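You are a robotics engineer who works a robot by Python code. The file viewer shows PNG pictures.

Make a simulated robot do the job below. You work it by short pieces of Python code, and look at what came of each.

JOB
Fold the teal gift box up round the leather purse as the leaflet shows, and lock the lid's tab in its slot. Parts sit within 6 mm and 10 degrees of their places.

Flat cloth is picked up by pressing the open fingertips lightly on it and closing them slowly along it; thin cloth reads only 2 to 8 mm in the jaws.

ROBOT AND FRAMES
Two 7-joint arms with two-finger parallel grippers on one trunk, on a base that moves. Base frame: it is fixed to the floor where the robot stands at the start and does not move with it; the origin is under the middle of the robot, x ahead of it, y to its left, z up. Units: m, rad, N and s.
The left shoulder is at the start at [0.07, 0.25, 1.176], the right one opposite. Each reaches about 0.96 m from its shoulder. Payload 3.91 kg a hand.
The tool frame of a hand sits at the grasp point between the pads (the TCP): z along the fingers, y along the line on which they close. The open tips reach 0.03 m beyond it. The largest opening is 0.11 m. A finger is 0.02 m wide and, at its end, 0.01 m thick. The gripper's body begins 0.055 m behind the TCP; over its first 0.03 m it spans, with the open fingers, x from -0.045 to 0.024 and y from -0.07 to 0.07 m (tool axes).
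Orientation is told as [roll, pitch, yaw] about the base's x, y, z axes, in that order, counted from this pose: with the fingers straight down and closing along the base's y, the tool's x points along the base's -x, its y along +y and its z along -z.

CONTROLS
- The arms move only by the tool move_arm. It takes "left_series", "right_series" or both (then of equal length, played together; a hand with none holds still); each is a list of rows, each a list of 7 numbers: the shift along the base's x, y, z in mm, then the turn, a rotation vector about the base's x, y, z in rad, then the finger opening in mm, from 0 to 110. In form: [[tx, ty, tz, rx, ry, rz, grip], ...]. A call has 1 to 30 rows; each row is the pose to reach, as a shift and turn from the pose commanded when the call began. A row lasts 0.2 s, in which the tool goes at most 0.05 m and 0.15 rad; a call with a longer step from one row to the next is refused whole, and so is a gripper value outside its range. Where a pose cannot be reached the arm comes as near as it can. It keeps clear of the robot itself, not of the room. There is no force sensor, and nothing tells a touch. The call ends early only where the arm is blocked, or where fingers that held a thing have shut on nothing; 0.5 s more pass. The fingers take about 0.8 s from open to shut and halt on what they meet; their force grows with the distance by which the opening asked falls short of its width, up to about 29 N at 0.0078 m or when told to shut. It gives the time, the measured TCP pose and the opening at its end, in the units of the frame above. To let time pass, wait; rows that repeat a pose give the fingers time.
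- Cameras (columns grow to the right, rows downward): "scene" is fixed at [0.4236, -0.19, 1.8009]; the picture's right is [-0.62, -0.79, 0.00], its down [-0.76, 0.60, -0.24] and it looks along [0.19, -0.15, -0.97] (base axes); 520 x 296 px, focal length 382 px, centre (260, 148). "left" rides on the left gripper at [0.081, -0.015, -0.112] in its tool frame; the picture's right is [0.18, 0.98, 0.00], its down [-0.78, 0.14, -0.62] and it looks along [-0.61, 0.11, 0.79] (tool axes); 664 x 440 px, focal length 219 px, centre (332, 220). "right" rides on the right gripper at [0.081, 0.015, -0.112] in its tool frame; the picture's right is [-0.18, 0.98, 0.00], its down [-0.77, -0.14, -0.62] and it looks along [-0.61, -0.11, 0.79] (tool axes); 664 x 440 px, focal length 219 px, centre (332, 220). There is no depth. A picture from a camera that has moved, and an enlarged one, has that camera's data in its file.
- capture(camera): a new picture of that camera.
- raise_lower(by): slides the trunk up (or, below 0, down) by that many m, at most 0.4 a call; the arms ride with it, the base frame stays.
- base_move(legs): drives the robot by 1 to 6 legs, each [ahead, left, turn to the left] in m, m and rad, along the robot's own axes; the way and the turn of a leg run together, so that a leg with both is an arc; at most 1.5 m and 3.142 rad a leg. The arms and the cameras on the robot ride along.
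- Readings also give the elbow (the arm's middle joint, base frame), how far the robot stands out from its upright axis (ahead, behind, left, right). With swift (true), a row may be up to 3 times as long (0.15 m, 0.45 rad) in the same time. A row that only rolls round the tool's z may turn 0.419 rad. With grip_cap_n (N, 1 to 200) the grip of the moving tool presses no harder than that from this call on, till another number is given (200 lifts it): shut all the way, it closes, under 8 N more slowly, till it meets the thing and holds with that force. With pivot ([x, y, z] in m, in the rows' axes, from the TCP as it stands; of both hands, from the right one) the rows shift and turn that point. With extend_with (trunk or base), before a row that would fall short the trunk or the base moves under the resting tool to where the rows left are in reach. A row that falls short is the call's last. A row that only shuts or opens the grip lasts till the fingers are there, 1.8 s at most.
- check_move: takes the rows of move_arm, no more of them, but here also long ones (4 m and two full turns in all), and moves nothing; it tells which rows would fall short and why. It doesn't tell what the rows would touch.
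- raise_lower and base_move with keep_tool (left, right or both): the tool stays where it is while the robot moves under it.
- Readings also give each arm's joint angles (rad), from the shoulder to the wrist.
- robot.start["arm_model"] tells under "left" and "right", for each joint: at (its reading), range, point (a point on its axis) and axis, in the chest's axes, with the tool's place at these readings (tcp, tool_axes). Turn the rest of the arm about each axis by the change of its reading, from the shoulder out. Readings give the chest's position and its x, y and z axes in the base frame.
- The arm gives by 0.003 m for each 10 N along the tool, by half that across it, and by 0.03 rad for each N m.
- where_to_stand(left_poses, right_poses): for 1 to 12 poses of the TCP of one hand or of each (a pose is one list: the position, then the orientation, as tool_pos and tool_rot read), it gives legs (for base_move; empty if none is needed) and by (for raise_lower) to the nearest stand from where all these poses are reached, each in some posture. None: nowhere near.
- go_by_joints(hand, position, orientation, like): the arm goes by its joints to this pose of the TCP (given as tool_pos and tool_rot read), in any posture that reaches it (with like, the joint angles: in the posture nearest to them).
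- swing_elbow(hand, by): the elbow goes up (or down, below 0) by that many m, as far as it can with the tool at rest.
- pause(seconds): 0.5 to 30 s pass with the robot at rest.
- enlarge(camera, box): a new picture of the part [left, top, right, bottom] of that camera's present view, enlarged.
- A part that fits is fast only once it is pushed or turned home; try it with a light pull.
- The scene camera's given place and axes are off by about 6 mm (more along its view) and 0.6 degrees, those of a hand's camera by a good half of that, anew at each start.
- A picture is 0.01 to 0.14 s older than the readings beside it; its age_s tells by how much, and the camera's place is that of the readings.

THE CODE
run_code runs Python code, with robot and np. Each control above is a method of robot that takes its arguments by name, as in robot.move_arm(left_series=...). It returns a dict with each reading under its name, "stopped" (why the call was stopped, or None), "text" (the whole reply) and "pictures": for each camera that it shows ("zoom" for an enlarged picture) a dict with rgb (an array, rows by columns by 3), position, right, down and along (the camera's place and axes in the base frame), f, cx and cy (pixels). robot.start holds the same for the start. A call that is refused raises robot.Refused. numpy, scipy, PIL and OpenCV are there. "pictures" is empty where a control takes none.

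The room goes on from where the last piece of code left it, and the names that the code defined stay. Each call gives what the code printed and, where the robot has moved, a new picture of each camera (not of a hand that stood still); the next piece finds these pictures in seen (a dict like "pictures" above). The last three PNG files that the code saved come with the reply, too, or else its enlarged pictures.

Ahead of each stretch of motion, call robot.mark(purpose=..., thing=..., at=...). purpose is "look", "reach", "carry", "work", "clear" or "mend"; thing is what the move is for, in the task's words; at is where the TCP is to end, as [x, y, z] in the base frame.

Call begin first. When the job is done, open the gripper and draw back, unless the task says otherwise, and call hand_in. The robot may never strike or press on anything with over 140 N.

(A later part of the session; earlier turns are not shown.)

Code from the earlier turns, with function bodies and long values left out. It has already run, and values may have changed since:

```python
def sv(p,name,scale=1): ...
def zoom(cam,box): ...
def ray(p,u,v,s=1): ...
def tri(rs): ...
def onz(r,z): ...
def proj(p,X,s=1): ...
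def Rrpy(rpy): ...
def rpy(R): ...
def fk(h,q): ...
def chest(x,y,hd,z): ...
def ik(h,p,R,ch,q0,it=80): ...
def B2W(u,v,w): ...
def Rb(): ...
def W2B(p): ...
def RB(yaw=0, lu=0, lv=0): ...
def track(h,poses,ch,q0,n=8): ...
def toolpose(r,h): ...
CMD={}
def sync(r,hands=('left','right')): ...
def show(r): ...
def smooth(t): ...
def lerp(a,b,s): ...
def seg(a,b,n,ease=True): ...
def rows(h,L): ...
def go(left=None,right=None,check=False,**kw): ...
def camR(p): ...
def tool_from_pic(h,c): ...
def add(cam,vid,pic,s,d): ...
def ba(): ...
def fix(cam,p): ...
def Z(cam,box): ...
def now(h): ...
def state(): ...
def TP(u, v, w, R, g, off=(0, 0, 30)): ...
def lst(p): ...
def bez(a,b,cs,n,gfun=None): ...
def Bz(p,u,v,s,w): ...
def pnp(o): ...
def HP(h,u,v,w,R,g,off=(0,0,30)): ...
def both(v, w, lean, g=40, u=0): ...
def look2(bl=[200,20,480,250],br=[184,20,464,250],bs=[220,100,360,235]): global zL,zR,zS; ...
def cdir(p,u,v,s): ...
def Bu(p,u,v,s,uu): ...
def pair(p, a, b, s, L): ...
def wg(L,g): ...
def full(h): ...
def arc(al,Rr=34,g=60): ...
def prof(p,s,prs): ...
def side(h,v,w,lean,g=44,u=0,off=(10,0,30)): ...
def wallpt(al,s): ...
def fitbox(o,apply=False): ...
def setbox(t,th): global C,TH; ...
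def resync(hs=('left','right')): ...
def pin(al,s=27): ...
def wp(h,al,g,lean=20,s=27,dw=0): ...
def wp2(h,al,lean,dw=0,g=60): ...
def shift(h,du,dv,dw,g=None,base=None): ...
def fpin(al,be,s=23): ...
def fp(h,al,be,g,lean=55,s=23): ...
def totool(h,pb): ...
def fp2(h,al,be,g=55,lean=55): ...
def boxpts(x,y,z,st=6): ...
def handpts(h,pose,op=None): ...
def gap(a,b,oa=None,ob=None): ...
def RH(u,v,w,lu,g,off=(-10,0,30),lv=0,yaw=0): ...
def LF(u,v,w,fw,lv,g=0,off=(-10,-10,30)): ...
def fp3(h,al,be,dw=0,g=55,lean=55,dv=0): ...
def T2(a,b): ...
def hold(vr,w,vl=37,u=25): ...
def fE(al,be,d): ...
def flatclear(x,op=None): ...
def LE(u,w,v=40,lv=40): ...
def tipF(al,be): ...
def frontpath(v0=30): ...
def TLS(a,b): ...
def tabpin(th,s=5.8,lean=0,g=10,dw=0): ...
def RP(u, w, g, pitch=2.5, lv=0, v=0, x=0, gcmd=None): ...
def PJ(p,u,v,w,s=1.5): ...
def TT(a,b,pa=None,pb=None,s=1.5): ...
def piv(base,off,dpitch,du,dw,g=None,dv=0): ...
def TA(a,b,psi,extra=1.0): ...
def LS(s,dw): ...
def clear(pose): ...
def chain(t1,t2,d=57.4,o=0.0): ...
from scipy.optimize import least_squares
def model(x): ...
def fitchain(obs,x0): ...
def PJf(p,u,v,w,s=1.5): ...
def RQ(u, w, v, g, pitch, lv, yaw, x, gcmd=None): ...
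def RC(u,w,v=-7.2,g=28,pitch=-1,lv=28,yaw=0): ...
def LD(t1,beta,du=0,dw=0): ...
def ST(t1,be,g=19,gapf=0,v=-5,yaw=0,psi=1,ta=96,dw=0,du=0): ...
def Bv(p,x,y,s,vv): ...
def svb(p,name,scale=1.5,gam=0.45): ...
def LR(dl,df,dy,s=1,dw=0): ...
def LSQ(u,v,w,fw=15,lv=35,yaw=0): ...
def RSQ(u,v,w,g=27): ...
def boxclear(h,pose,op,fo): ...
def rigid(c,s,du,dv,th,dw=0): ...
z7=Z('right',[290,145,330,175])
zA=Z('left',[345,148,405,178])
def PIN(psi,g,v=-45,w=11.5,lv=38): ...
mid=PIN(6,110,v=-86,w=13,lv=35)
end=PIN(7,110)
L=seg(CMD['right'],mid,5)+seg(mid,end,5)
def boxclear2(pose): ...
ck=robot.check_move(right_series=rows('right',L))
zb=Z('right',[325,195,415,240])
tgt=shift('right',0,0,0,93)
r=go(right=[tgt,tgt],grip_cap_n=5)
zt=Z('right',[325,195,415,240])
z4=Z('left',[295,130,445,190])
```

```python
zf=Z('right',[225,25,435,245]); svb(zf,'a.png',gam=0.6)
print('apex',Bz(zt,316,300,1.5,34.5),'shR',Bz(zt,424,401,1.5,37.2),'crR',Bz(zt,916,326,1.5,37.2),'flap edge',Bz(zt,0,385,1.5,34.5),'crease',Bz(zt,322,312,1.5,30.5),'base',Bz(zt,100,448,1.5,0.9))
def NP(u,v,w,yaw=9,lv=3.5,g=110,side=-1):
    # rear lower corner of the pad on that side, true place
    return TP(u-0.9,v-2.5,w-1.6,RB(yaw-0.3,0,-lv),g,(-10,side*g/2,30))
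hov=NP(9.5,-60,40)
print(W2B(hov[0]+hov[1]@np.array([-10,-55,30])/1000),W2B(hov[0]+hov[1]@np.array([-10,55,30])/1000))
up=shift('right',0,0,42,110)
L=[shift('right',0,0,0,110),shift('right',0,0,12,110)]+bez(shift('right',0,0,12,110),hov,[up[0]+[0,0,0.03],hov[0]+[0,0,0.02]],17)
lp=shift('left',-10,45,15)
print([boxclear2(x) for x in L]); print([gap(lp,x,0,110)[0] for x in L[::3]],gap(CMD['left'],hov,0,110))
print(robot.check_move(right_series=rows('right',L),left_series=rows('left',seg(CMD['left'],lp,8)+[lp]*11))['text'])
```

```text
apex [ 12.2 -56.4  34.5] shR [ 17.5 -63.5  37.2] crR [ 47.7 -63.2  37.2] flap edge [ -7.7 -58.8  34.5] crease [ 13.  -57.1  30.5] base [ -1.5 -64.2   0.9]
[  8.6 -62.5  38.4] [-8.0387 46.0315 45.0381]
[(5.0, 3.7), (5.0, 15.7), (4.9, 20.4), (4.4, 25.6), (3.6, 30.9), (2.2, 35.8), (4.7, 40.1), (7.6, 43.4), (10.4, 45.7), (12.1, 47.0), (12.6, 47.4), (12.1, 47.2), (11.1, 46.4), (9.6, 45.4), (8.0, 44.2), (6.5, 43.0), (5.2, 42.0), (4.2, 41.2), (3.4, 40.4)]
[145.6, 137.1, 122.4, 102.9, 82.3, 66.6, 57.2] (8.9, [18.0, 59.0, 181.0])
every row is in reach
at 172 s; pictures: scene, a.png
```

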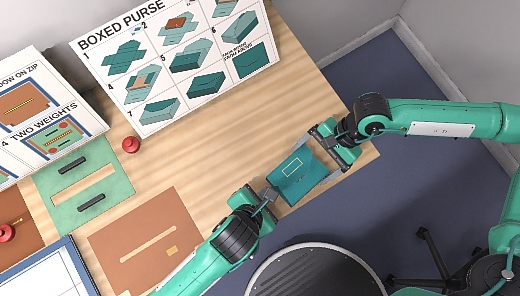

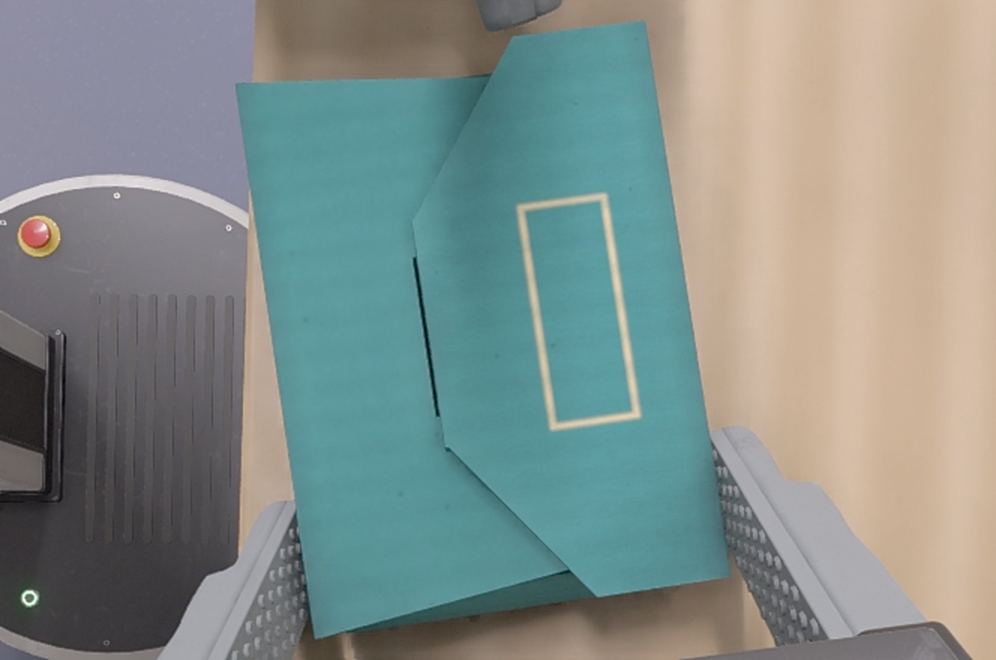

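```python
s0=shift('right',0,0,27,110)
L=[shift('right',0,0,0,110),shift('right',0,0,10,110),s0]+bez(s0,hov,[s0[0]+[0,0,0.05],hov[0]+[0,0,0.025]],17)
print([boxclear2(x)[0] for x in L])
L_=seg(CMD['left'],lp,8)+[lp]*12
ck=robot.check_move(right_series=rows('right',L),left_series=rows('left',L_)); print(ck['text'])
if 'short' not in ck['text']:
    robot.mark(purpose='mend',thing="the box's right side wall (draw it upright)",at=[float(x) for x in hov[0]])
    r=go(right=L[:1],grip_cap_n=30)
    r=go(right=L[1:],left=L_[:19]); state()
    zt=Z('right',[200,90,464,265]); svb(zt,'a.png',gam=0.6)
    z6=Z('right',[225,150,305,225]); svb(z6,'b.png',gam=0.6)
    sv(full('left'),'c.png',1.5)
```

```text
[5.0, 5.0, 5.0, 4.9, 5.1, 7.7, 10.9, 13.5, 15.3, 16.9, 17.8, 17.5, 16.4, 14.6, 12.5, 10.3, 8.2, 6.3, 4.7, 3.4]
every row is in reach
t 172.6 stopped None
left tipB [26.4 83.2 21. ] errB [-0.5  1.4  6.5] rerr [-0.003  0.003  0.003] open 0.0001 q [0.696, 0.422, -1.082, 2.203, -2.447, 1.389, -0.108]
right tipB [  0.3 -36.5  18.2] errB [0.1 2.8 3.3] rerr [ 0.002 -0.002  0.001] open 0.11 q [0.792, 1.122, -1.063, 2.154, -1.511, 1.037, -0.944]
t 176.9 stopped None
left tipB [ 14.6 129.6  36.8] errB [-2.2  2.9  7.3] rerr [-0.005  0.004  0.002] open 0.0001 q [0.681, 0.536, -1.033, 2.318, -2.388, 1.4, -0.105]
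right tipB [-8.1 -7.3 43.7] errB [1.4 2.4 2. ] rerr [ 0.001 -0.003  0.002] open 0.11 q [1.147, 0.78, -1.278, 2.232, -1.803, 1.679, -2.065]
left settled tipB [ 14.4 128.1  37. ] errB [-2.4  1.3  7.5] rerrB [-0.005  0.005  0.005]
right settled tipB [-7.8 -7.1 43.6] errB [1.6 2.7 2. ] rerrB [ 0.001 -0.006  0.003]
at 177 s; pictures: scene, right, left, a.png, b.png, c.png
```

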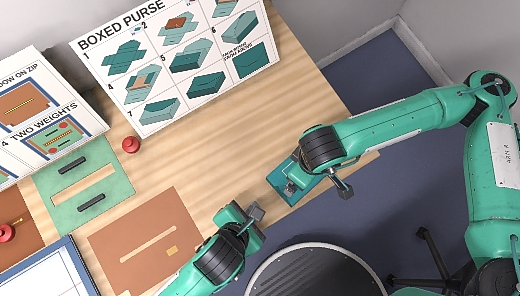

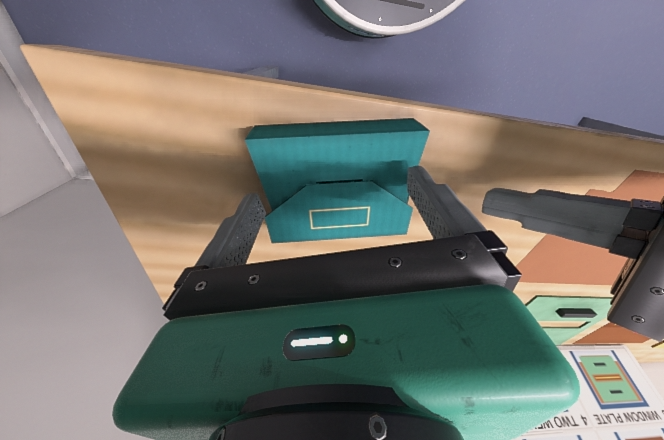

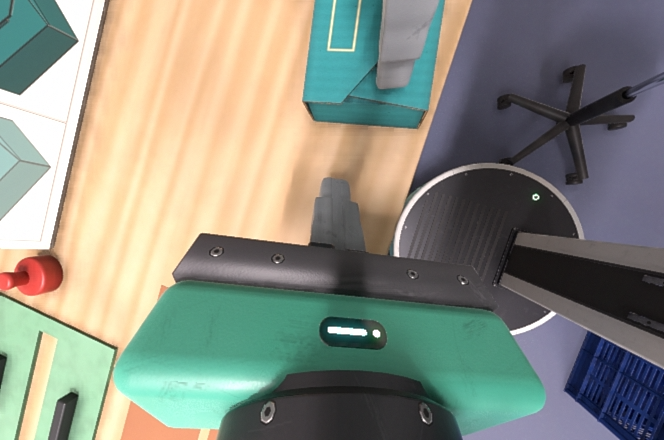

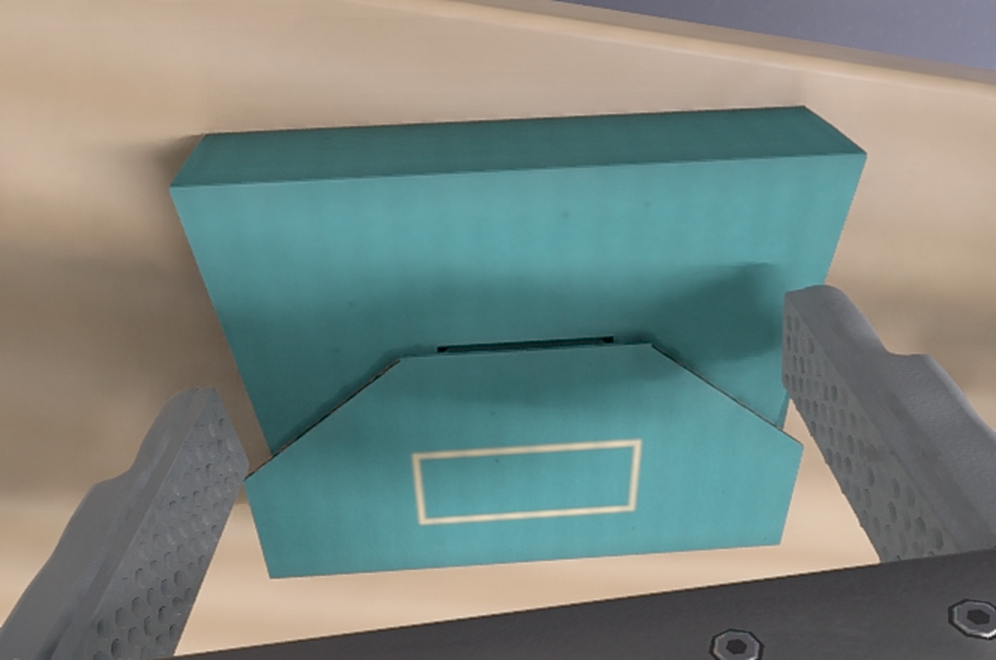

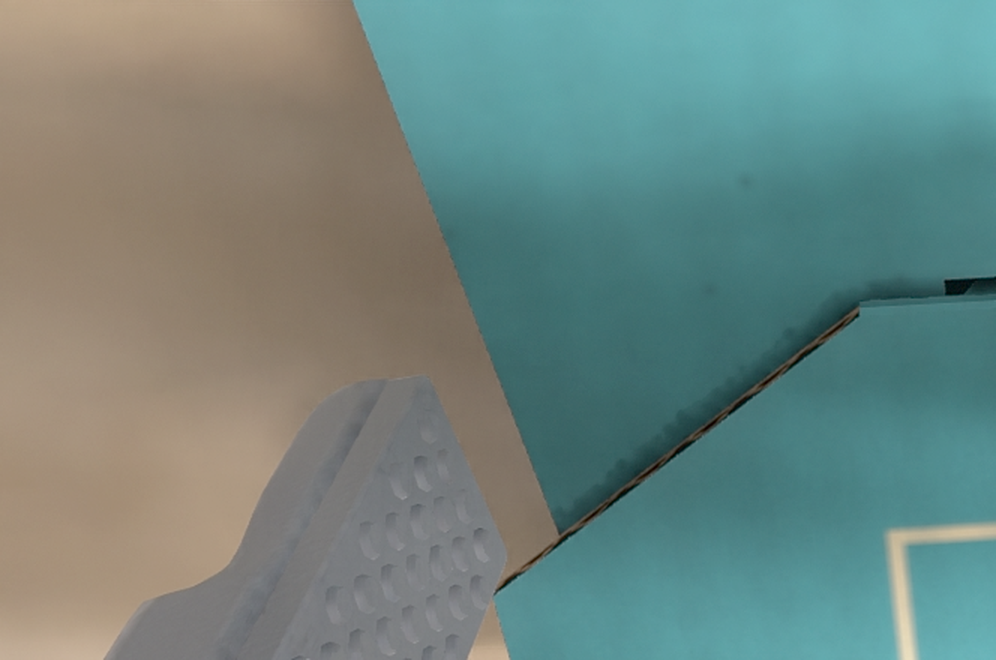

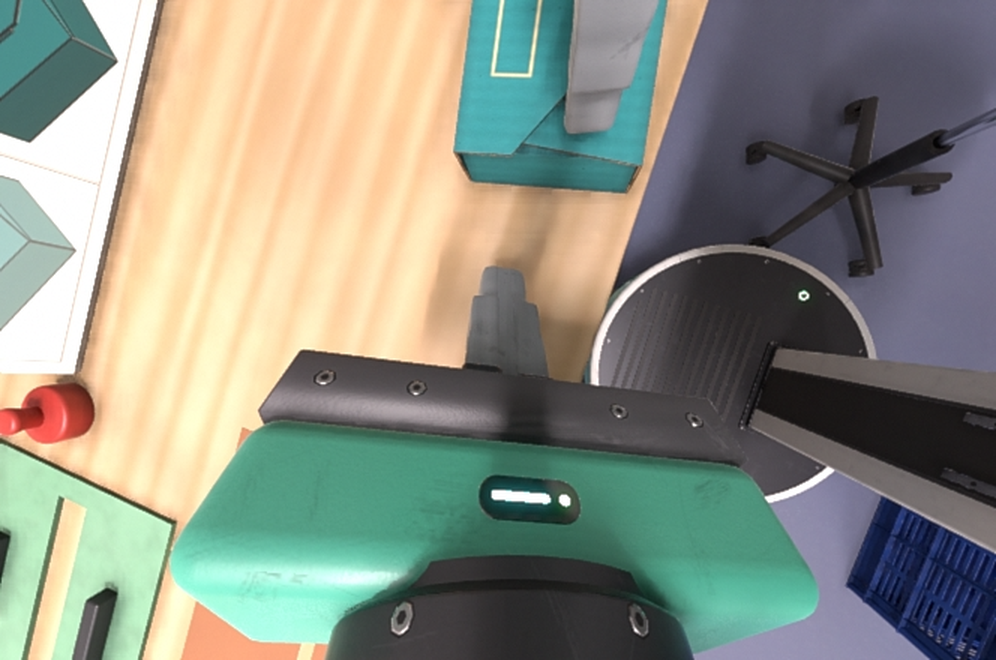

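```python
BM={'fbR':(-47.0,-63.8,0.5),'fbL':(-47.0,63.8,0.5),'ftR':(-46.3,-63.8,34.5),'ftL':(-46.3,63.8,34.5),'shR':(17.6,-63.8,37.1),'shL':(17.6,63.8,37.1),'crR':(47.7,-63.8,37.3),'crL':(47.7,63.8,37.3)}
def pnp(pic,obs):
    def tr(x,q):
        c,s=np.cos(np.radians(x[3])),np.sin(np.radians(x[3])); return np.array([x[0]+c*q[0]-s*q[1],x[1]+s*q[0]+c*q[1],x[2]+q[2]])
    f=lambda x:np.concatenate([PJf(pic,*tr(x,BM[k]))-np.array(px) for k,px in obs.items()])
    s=least_squares(f,np.zeros(4)); print('box offset',s.x.round(2),'res',s.fun.round(1)); return s.x
xo=pnp(zt,{'fbR':(204,135),'fbL':(804,106),'ftR':(169,188),'ftL':(867,153),'shR':(244,481),'shL':(803,446),'crR':(271,579),'crL':(780,544)})
p,R=now('right')
for off in ((-10,-55,30),(10,-55,30),(-10,55,30),(10,55,30)):
    q=W2B(p+R@np.array(off)/1000); print(off,q.round(1),PJ(zt,*q),PJ(z6,*q))
print('pad corners',Bz(z6,507,560,1.5,40.2),Bz(z6,427,376,1.5,40.2),'pair',pair(z6,(507,560),(427,376),1.5,20))
print('apex',Bz(z6,558,533,1.5,34.5+xo[2]),Bz(z6,354,0,1.5,34.6+xo[2]),'lid edge',Bz(z6,560,540,1.5,36.9+xo[2]),Bz(z6,495,596,1.5,37.1+xo[2]))
print('left pad',Bz(zt,785,294,1.5,46.9),Bz(zt,783,388,1.5,46.9))
```

```text
box offset [-0.14 -0.68 -0.59  0.33] res [ 3.2 -1.4 -2.3 -1.1 -0.5  0.6 -0.   0.2 -0.6  0.6  0.8 -0.2 -1.2  0.6  0.5  0.7]
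(-10, -55, 30) [ 10.6 -59.8  40.5] [254.8 464.5] [520.1 555.7]
(10, -55, 30) [ -9.2 -62.8  40.1] [219.5 384.7] [437.9 369.5]
(-10, 55, 30) [-6.4 48.7 47.1] [775.7 383.6] [1735.7  366.9]
(10, 55, 30) [-26.2  45.6  46.8] [778.2 291.7] [1741.5  152.5]
pad corners [ 11.2 -61.1  40.2] [ -8.6 -63.9  40.2] pair (array([ 11.3, -61.2,  40.1]), array([ -8.5, -63.9,  40.1]))
apex [ 12.8 -57.7  33.9] [-39.2 -63.8  34. ] lid edge [ 12.  -57.   36.3] [ 17.9 -64.3  36.5]
left pad [-25.7  47.   46.9] [-5.2 50.5 46.9]
at 177 s; pictures: none, as the robot has not moved
```

```python
L=[NP(9.4,-60+a,40+b,lv=l) for a,b,l in ((0.1,-2,3.7),(0.4,-5,4),(1.0,-7.2,4.2),(2.4,-7.9,4.2),(3.4,-8.4,4.2),(4.3,-9.4,4.2),(5.1,-10.5,4.2),(5.4,-11.8,4.2),(5.4,-13.2,4.2))]
robot.mark(purpose='mend',thing="the box's right side wall (draw it upright)",at=[float(x) for x in L[-1][0]])
r=go(right=L); state()
zt=Z('right',[200,80,464,255]); svb(zt,'a.png',gam=0.6)
z6=Z('right',[225,150,305,225]); svb(z6,'b.png',gam=0.6)
```

```text
t 178.9 stopped None
left tipB [ 14.4 129.7  36.9] errB [-2.4  3.   7.4] rerr [-0.005  0.003  0.002] open 0.0001 q [0.681, 0.536, -1.033, 2.316, -2.388, 1.4, -0.105]
right tipB [-8.  -2.  33.3] errB [1.6 2.4 4.2] rerr [-0.001 -0.003  0.003] open 0.11 q [1.127, 0.771, -1.29, 2.225, -1.826, 1.662, -2.065]
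left settled tipB [ 14.4 128.2  37.2] errB [-2.5  1.4  7.6] rerrB [-0.005  0.005  0.005]
right settled tipB [-8.5 -1.7 34.7] errB [1.  2.8 5.6] rerrB [-0.002 -0.005  0.002]
at 179 s; pictures: scene, right, a.png, b.png
```

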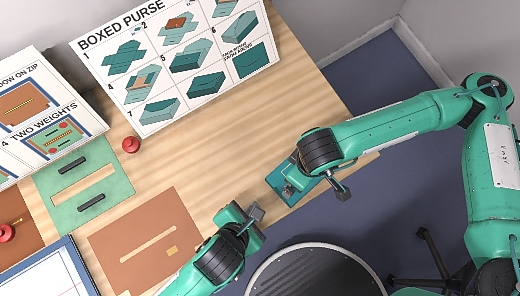

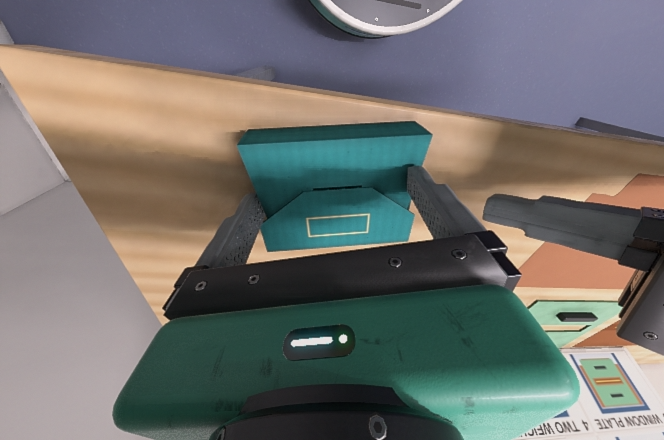

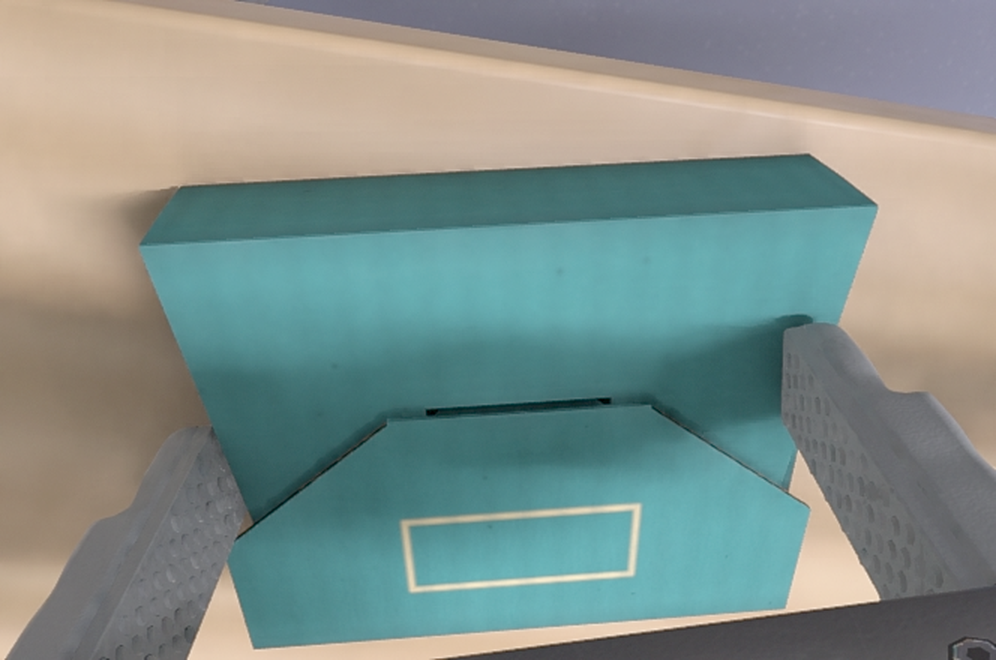

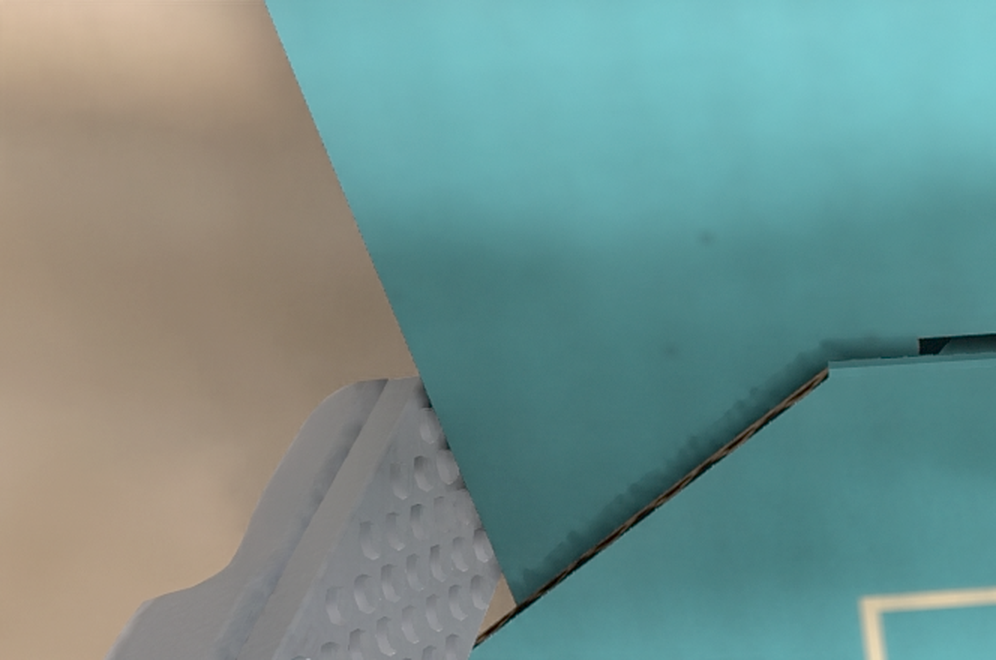

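```python
xo=pnp(zt,{'fbR':(178,187),'fbL':(808,153),'ftR':(139,245),'ftL':(878,205),'shR':(229,546),'shL':(809,507),'crR':(254,649),'crL':(784,608)})
print(Bz(z6,427,376,1.5,30.4+xo[2]))
L=[shift('right',0,-a,b) for a,b in ((0.6,0),(1.9,0.1),(3.6,0.3),(5.3,0.5),(6.5,0.6),(7.0,0.6))]
robot.mark(purpose='mend',thing="the box's right side wall (draw it upright)",at=[float(x) for x in L[-1][0]])
r=go(right=L); state()
zt=Z('right',[200,80,464,255]); svb(zt,'a.png',gam=0.6)
z6=Z('right',[225,150,305,225]); svb(z6,'b.png',gam=0.6)
```

```text
box offset [-1.12  2.52  0.52  0.36] res [ 5.1 -1.9 -2.1 -0.7  0.3  0.7 -0.7 -0.4 -4.7  3.   0.9 -0.  -0.2 -0.4  1.4 -0.3]
[ -9.5 -58.4  30.9]
t 180.5 stopped None
left tipB [ 14.4 130.   36.9] errB [-2.4  3.3  7.4] rerr [-0.005  0.003  0.002] open 0.0001 q [0.681, 0.536, -1.033, 2.316, -2.388, 1.4, -0.106]
right tipB [-7.1 -9.  33.9] errB [2.5 2.5 4.2] rerr [-0.004 -0.004  0.005] open 0.1099 q [1.126, 0.789, -1.286, 2.227, -1.824, 1.656, -2.08]
left settled tipB [ 14.3 128.5  37.2] errB [-2.6  1.7  7.6] rerrB [-0.005  0.005  0.005]
right settled tipB [-8.2 -9.3 34.5] errB [1.3 2.2 4.8] rerrB [-0.003 -0.007  0.003]
at 181 s; pictures: scene, right, a.png, b.png
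```

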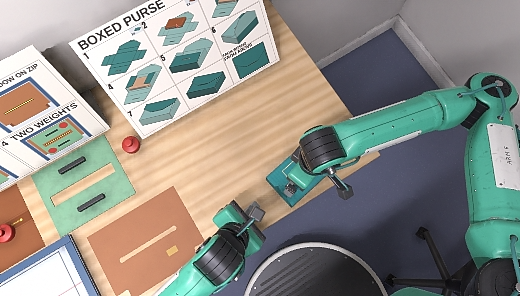

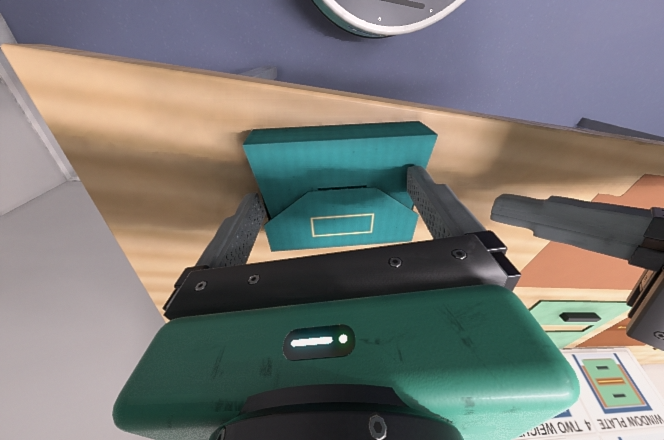

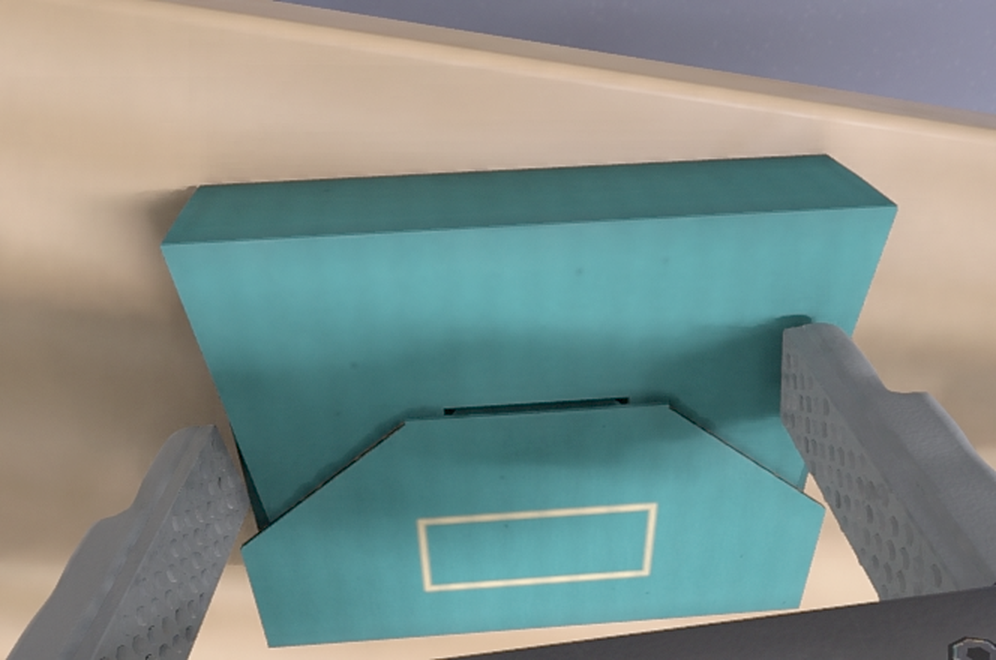

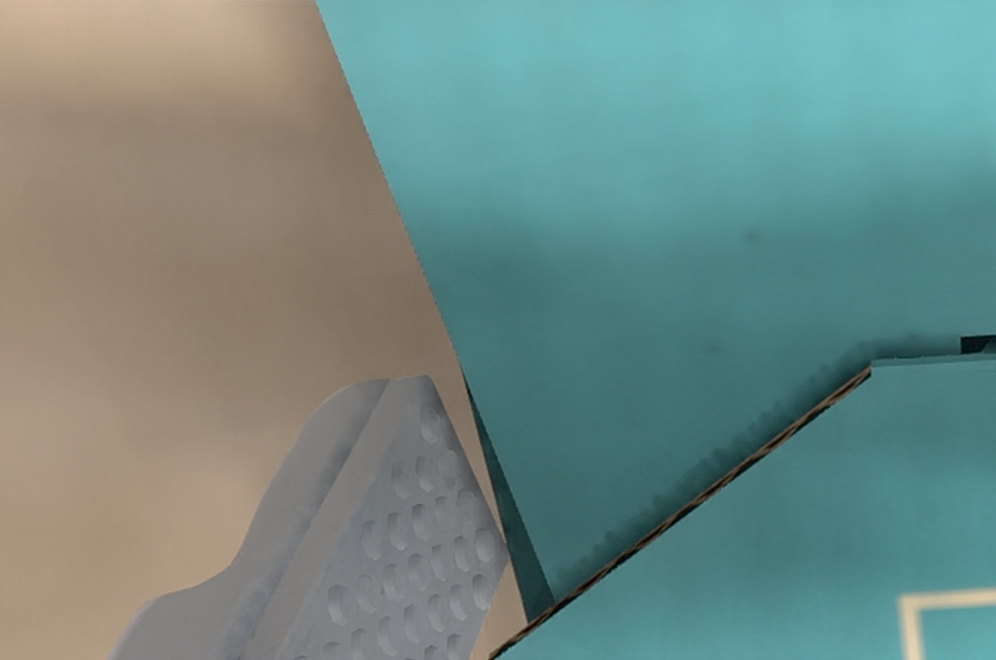

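```python
xo=pnp(zt,{'fbR':(198,186),'fbL':(825,154),'ftR':(161,245),'ftL':(897,206),'shR':(243,546),'shL':(825,507),'crR':(269,648),'crL':(799,607)})
def rel(q,x=None):
    x=xo if x is None else x; c,s=np.cos(np.radians(x[3])),np.sin(np.radians(x[3])); d=np.array(q)-x[:3]; return np.array([c*d[0]+s*d[1],-s*d[0]+c*d[1],d[2]]).round(1)
print('wall edge',rel(Bz(z6,527,622,1.5,31.4+xo[2])),rel(Bz(z6,466,385,1.5,31.4+xo[2])),'lid sh',rel(Bz(zt,243,546,1.5,37.1+xo[2])),'pad',rel(Bz(z6,507,560,1.5,31+xo[2])))
```

```text
box offset [-0.66 -1.61  0.36  0.31] res [ 3.4 -1.3 -2.  -1.1 -0.   0.5  0.1 -0.4 -2.   2.2  0.3  0.2 -0.2 -0.4  0.2  0.6]
wall edge [ 17.4 -61.1  31.4] [ -8.4 -61.   31.4] lid sh [ 17.  -63.3  37.1] pad [ 10.5 -61.5  31. ]
at 181 s; pictures: none, as the robot has not moved
```

```python
L=[shift('right',0,-a,b) for a,b in ((0.7,0),(1.9,0.1),(2.9,0.2),(3.3,0.2))]
robot.mark(purpose='mend',thing="the box's right side wall (draw it upright)",at=[float(x) for x in L[-1][0]])
r=go(right=L); state()
zt=Z('right',[200,80,464,255]); svb(zt,'a.png',gam=0.6)
z6=Z('right',[225,150,305,225]); svb(z6,'b.png',gam=0.6)
z4=Z('left',[295,70,435,140]); svb(z4,'c.png',gam=0.5)
```

```text
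t 181.6 stopped None
left tipB [ 14.4 129.7  36.9] errB [-2.4  3.   7.4] rerr [-0.005  0.003  0.002] open 0.0001 q [0.681, 0.536, -1.033, 2.316, -2.388, 1.4, -0.106]
right tipB [ -8.7 -12.2  33.4] errB [0.9 2.7 3.5] rerr [-0.005 -0.005  0.004] open 0.1098 q [1.126, 0.798, -1.286, 2.227, -1.822, 1.656, -2.087]
left settled tipB [ 14.3 128.2  37.2] errB [-2.6  1.4  7.6] rerrB [-0.005  0.005  0.005]
right settled tipB [ -8.1 -12.5  34. ] errB [1.4 2.4 4.2] rerrB [-0.005 -0.006  0.002]
at 182 s; pictures: scene, right, a.png, b.png, c.png
```

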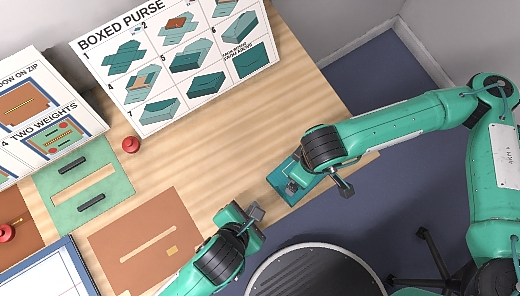

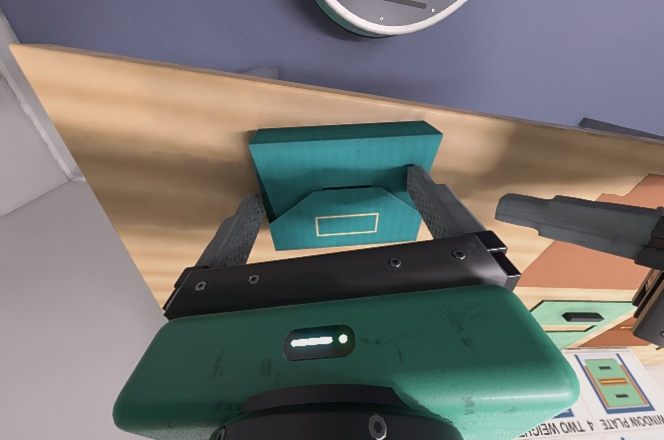

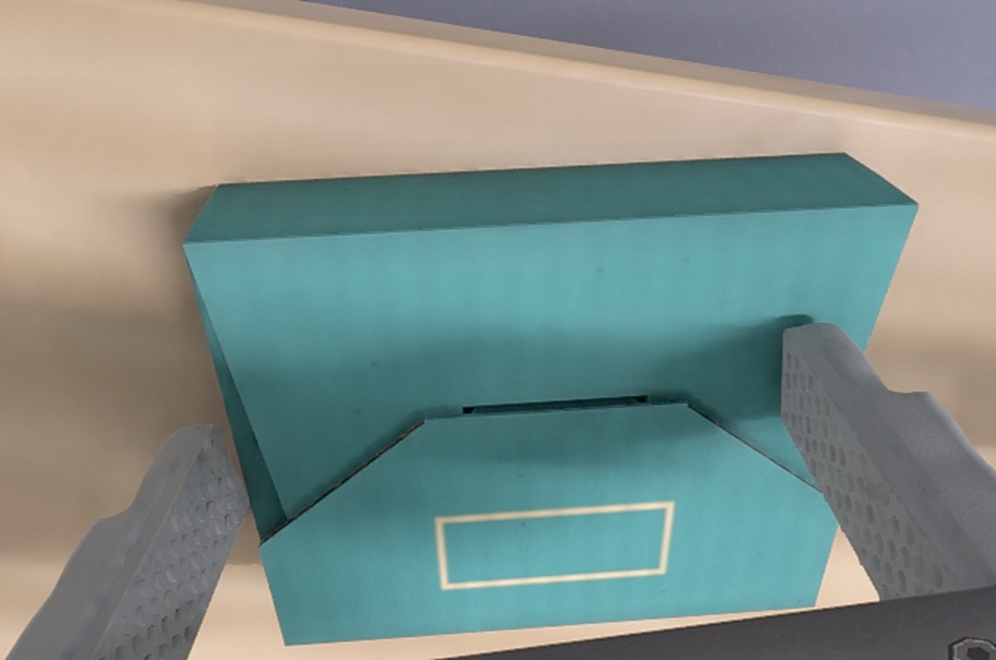

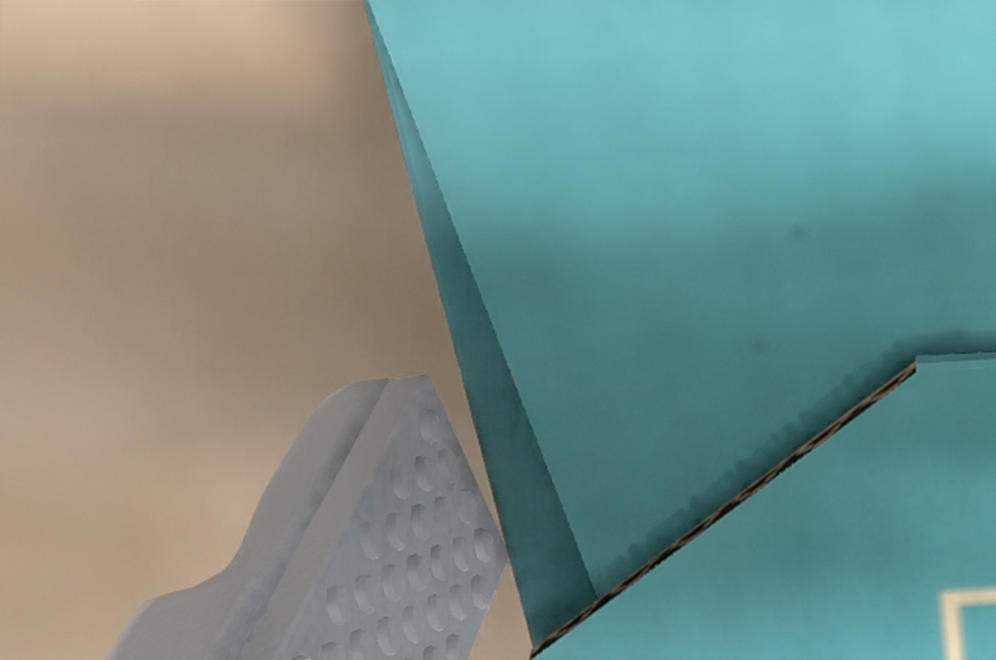

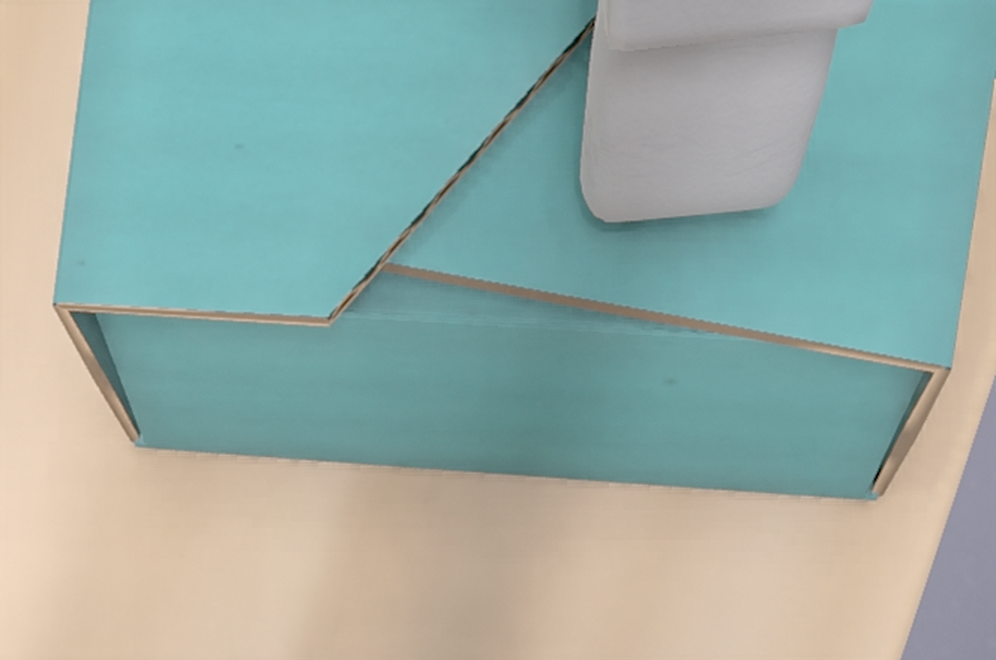

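```python
xo=pnp(zt,{'fbR':(217,185),'fbL':(844,152),'ftR':(183,243),'ftL':(918,204),'shR':(260,545),'crR':(285,646),'crL':(816,605)})
print('wall edge',rel(Bz(z6,532,648,1.5,31.6+xo[2])),rel(Bz(z6,364,0,1.5,31.6+xo[2])))
s0=shift('right',0,0,6.5)
hov=NP(10,59.3,38.5,yaw=-6,lv=-4.2,side=1)
L=[shift('right',0,0,1.2),shift('right',0,0,3.5),s0]+bez(s0,hov,[s0[0]+[0,0,0.012],hov[0]+[0,0,0.009]],7)
def tips(x): return [round(float(W2B(x[0]+x[1]@np.array([-10,s*55,30])/1000)[2]+2),1) for s in (-1,1)]
print([tips(x) for x in L],gap(CMD['left'],hov,0,110))
ck=robot.check_move(right_series=rows('right',L)); print(ck['text'])
if 'short' not in ck['text'] and gap(CMD['left'],hov,0,110)[0]>15:
    robot.mark(purpose='mend',thing="the box's left side wall (draw it upright)",at=[float(x) for x in hov[0]])
    r=go(right=L); state()
    zt=Z('right',[200,80,464,255]); svb(zt,'a.png',gam=0.6)
    z4=Z('left',[295,70,435,140]); svb(z4,'c.png',gam=0.5)
```

```text
box offset [-0.7  -1.03  0.03  0.35] res [ 3.2 -1.7 -2.5 -1.2 -0.1  0.7  0.8 -0.9 -1.2  1.7  0.1  0.3 -0.6  1.4]
wall edge [ 20.5 -65.   31.6] [-41.8 -64.7  31.6]
[[29.2, 37.2], [31.5, 39.5], [34.5, 42.5], [38.5, 44.9], [43.2, 47.3], [47.1, 48.5], [49.3, 47.9], [49.6, 45.4], [48.4, 42.0], [46.9, 38.9]] (32.5, [-23.0, 87.0, 170.0])
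every row is in reach
t 184.0 stopped None
left tipB [ 14.6 129.7  36.8] errB [-2.2  3.   7.3] rerr [-0.006  0.004  0.004] open 0.0001 q [0.679, 0.536, -1.035, 2.316, -2.391, 1.398, -0.106]
right tipB [-4.9  5.6 43.6] errB [1.9 2.2 2.8] rerr [ 0.003 -0.002  0.008] open 0.1099 q [1.237, 0.675, -1.395, 2.206, -1.824, 1.761, -1.707]
left settled tipB [ 14.5 128.2  37. ] errB [-2.3  1.4  7.5] rerrB [-0.005  0.005  0.005]
right settled tipB [-5.8  5.7 43.6] errB [1.  2.2 2.8] rerrB [ 0.002 -0.003  0.006]
at 184 s; pictures: scene, right, a.png, c.png
```

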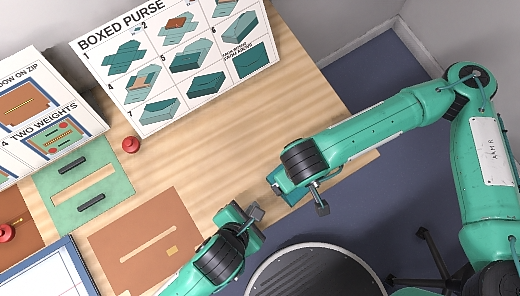

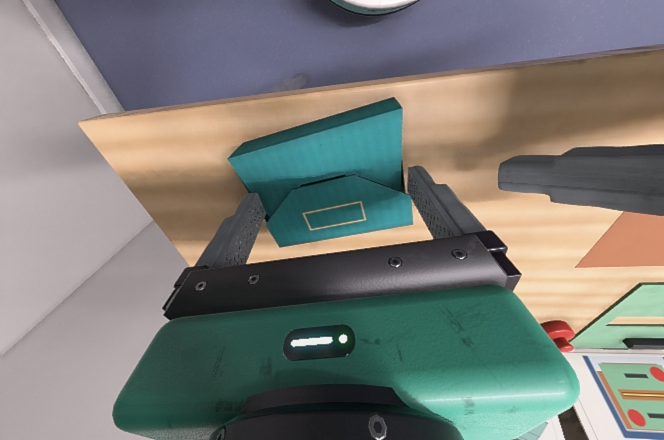

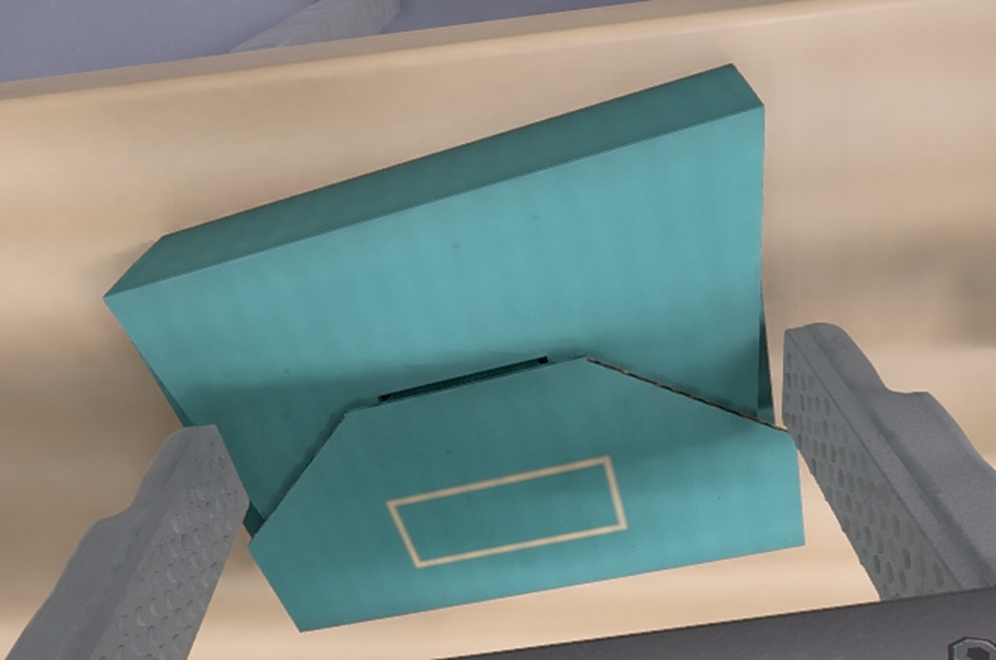

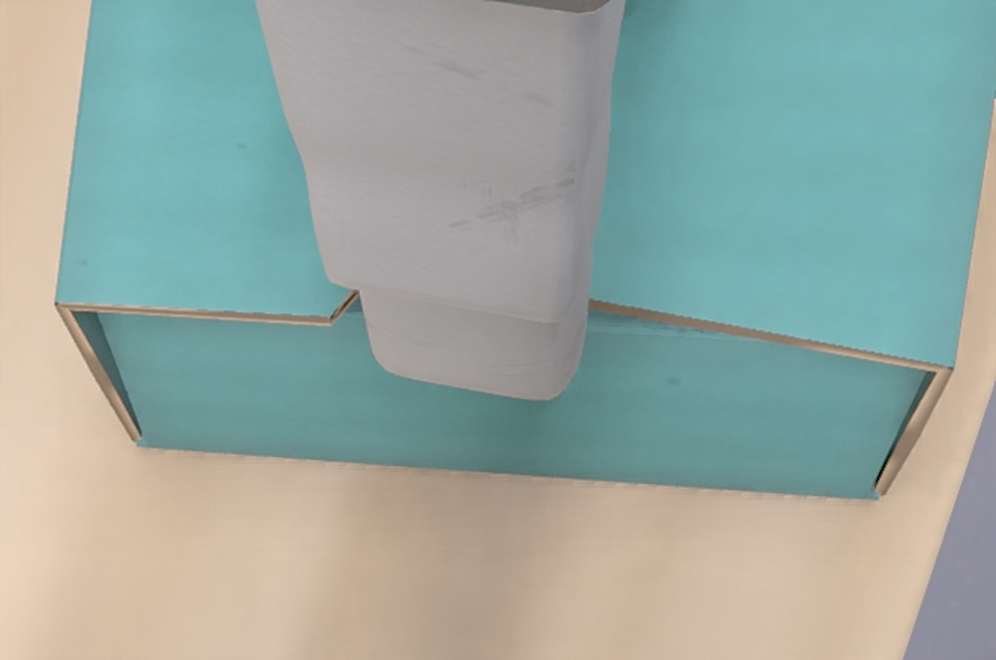

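```python
xo=pnp(zt,{'fbR':(162,237),'fbL':(732,63),'ftR':(103,298),'ftL':(764,104),'shR':(248,545),'shL':(791,434),'crR':(301,632),'crL':(804,545)})
print('left wall',rel(Bz(zt,775,425,1.5,31.4+xo[2])),rel(Bz(zt,762,295,1.5,31.4+xo[2])),'flap edge',rel(Bz(zt,757,416,1.5,34.5+xo[2])),'right wall',rel(Bz(zt,183,425,1.5,31.6+xo[2])),rel(Bz(zt,250,539,1.5,31.6+xo[2])))
p,R=now('right')
for off in ((-10,55,30),(10,55,30)):
    q=W2B(p+R@np.array(off)/1000); print(off,q.round(1),rel(q))
w=W2B(p+R@np.array([-10,55,30])/1000)[2]
print('pad seen',rel(Bz(zt,783,423,1.5,w)),rel(Bz(zt,785,331,1.5,w)))
```

```text
box offset [-1.42 -0.82  0.1   0.31] res [ 2.8 -2.1 -2.5 -0.4 -0.4 -0.3 -1.4  1.4 -1.   1.1  3.7  0.7 -1.4  0.1  0.6 -1. ]
left wall [18.  60.9 31.4] [-12.   61.   31.4] flap edge [12.8 57.2 34.5] right wall [-14.4 -65.2  31.6] [ 19.5 -65.8  31.6]
(-10, 55, 30) [ 9.9 59.2 39.9] [11.6 60.  39.8]
(10, 55, 30) [-10.   61.3  39.7] [-8.3 62.1 39.6]
pad seen [12.4 61.4 39.8] [-7.7 63.3 39.8]
at 184 s; pictures: none, as the robot has not moved
```

```python
L=[shift('right',*d) for d in ((-0.5,-1,-1.2),(-1,-1.9,-3.7),(-1,-1.9,-6.5),(-1,-1.9,-8.8),(-1,-1.9,-10.3),(-1,-1.2,-10.4),(-1,0.2,-10.3),(-1,1.4,-10.2),(-1,1.8,-10.1))]
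robot.mark(purpose='mend',thing="the box's left side wall (draw it upright)",at=[float(x) for x in L[-1][0]])
r=go(right=L); state()
zt=Z('right',[200,80,464,255]); svb(zt,'a.png',gam=0.6)
z4=Z('left',[295,70,435,140]); svb(z4,'c.png',gam=0.5)
```

```text
t 185.8 stopped None
left tipB [ 14.6 129.8  36.8] errB [-2.3  3.1  7.3] rerr [-0.006  0.002  0.004] open 0.0001 q [0.679, 0.536, -1.035, 2.316, -2.389, 1.398, -0.106]
right tipB [-7.4  7.3 34.8] errB [0.3 1.8 4.1] rerr [ 0.012 -0.003  0.01 ] open 0.1098 q [1.222, 0.677, -1.403, 2.206, -1.845, 1.744, -1.71]
left settled tipB [ 14.4 128.4  37. ] errB [-2.5  1.6  7.5] rerrB [-0.005  0.005  0.005]
right settled tipB [-7.1  7.4 34.5] errB [0.6 1.9 3.8] rerrB [ 0.011 -0.007  0.011]
at 186 s; pictures: scene, right, a.png, c.png
```

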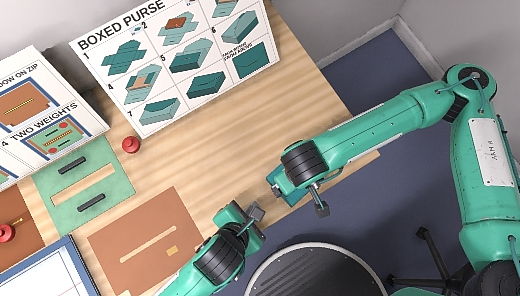

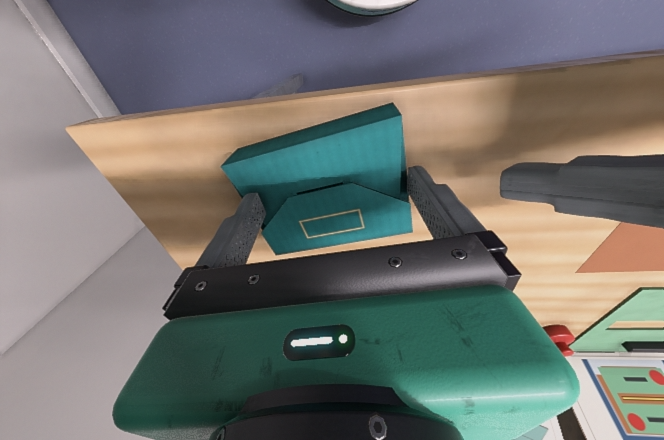

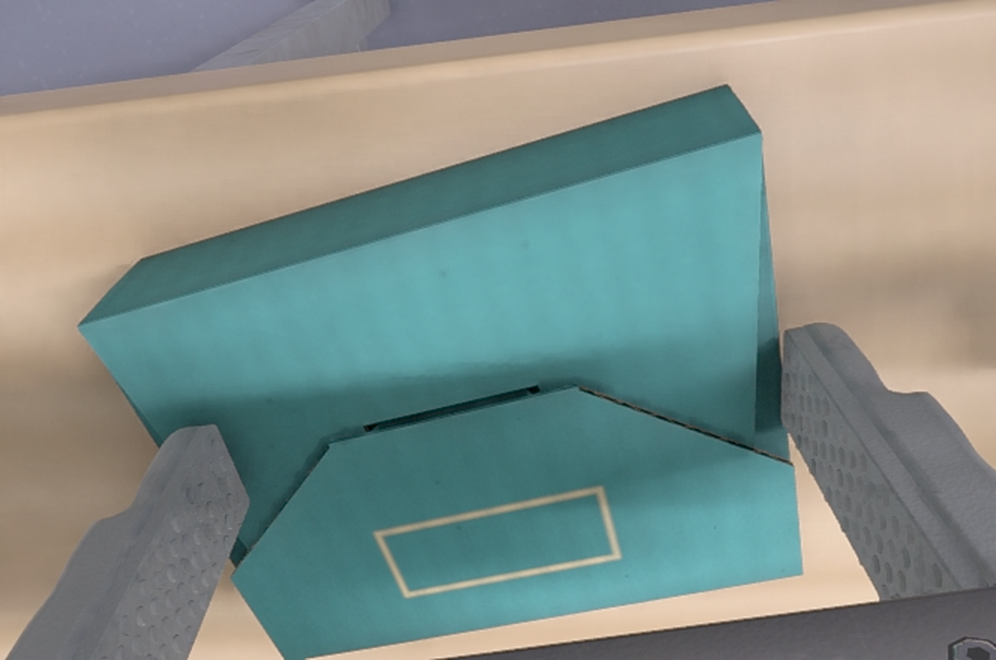

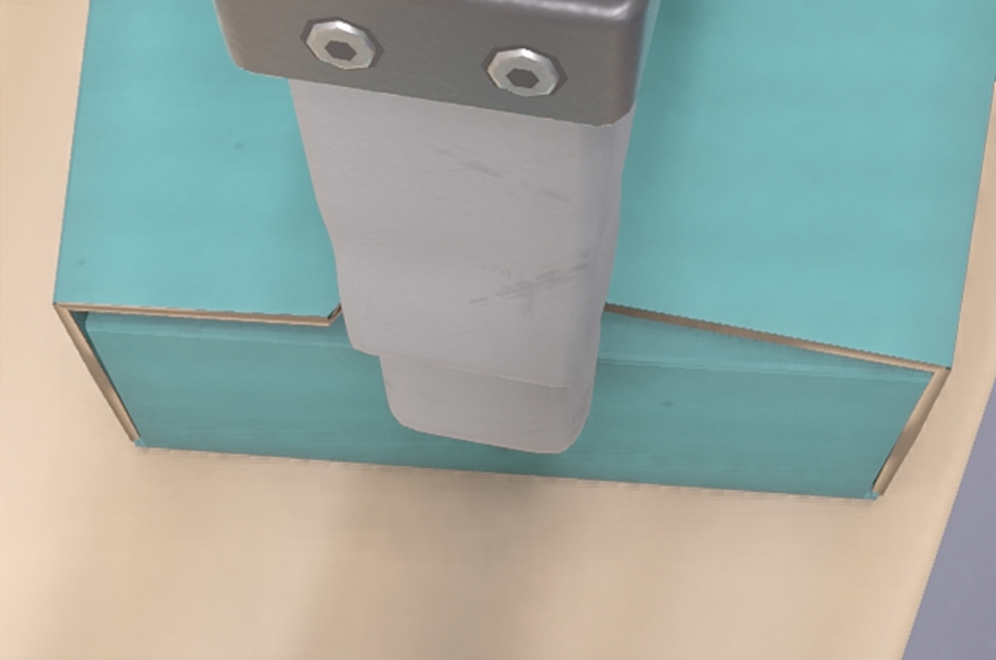

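```python
s0=shift('right',0,0,10)
endR=TP(-10,-95,150,RB(-6,0,-5),110)
R_=[shift('right',0,0,1.2),shift('right',0,0,4),s0]+bez(s0,endR,[s0[0]+[0,0,0.08]],8)
endL=shift('left',0,45,105,90)
L_=seg(CMD['left'],endL,11)
ck=robot.check_move(right_series=rows('right',R_),left_series=rows('left',L_)); print(ck['text'],min(gap(a,b)[0] for a,b in zip(L_,R_)))
if 'short' not in ck['text'] and min(gap(a,b)[0] for a,b in zip(L_,R_))>15:
    robot.mark(purpose='clear',thing="the gift box",at=[float(x) for x in endR[0]])
    r=go(right=R_,left=L_); state()
    c=PJf(full('right'),0,0,20,1); zt=Z('right',[int(max(0,c[0]-95)),int(c[1]-63),int(min(663,c[0]+95)),int(c[1]+63)]); svb(zt,'a.png',gam=0.7)
    zS=Z('scene',[255,135,345,215]); svb(zS,'c.png',gam=0.7)
    c=PJf(full('left'),0,20,20,1); print(c); z4=Z('left',[int(c[0]-80),int(max(0,c[1]-55)),int(c[0]+80),int(max(0,c[1]-55))+110]); svb(z4,'b.png',gam=0.7)
```

```text
every row is in reach 41.8
t 188.6 stopped None
left tipB [ 14.7 171.1 141.6] errB [-2.1 -0.5  7. ] rerr [-0.012  0.005  0.004] open 0.0901 q [0.852, 0.597, -0.846, 2.44, -2.086, 1.555, -0.03]
right tipB [ -9.1 -93.3 153.3] errB [1.  1.7 3.3] rerr [-0.001  0.001  0.003] open 0.1099 q [1.361, 1.011, -1.176, 2.229, -1.487, 1.733, -1.991]
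left settled tipB [ 15.4 172.9 141.1] errB [-1.4  1.3  6.5] rerrB [-0.01   0.006  0.005]
right settled tipB [-10.1 -94.3 153.4] errB [-0.1  0.7  3.5] rerrB [-0.002 -0.002  0.005]
[375.5795  84.2669]
at 189 s; pictures: scene, right, left, a.png, c.png, b.png
```

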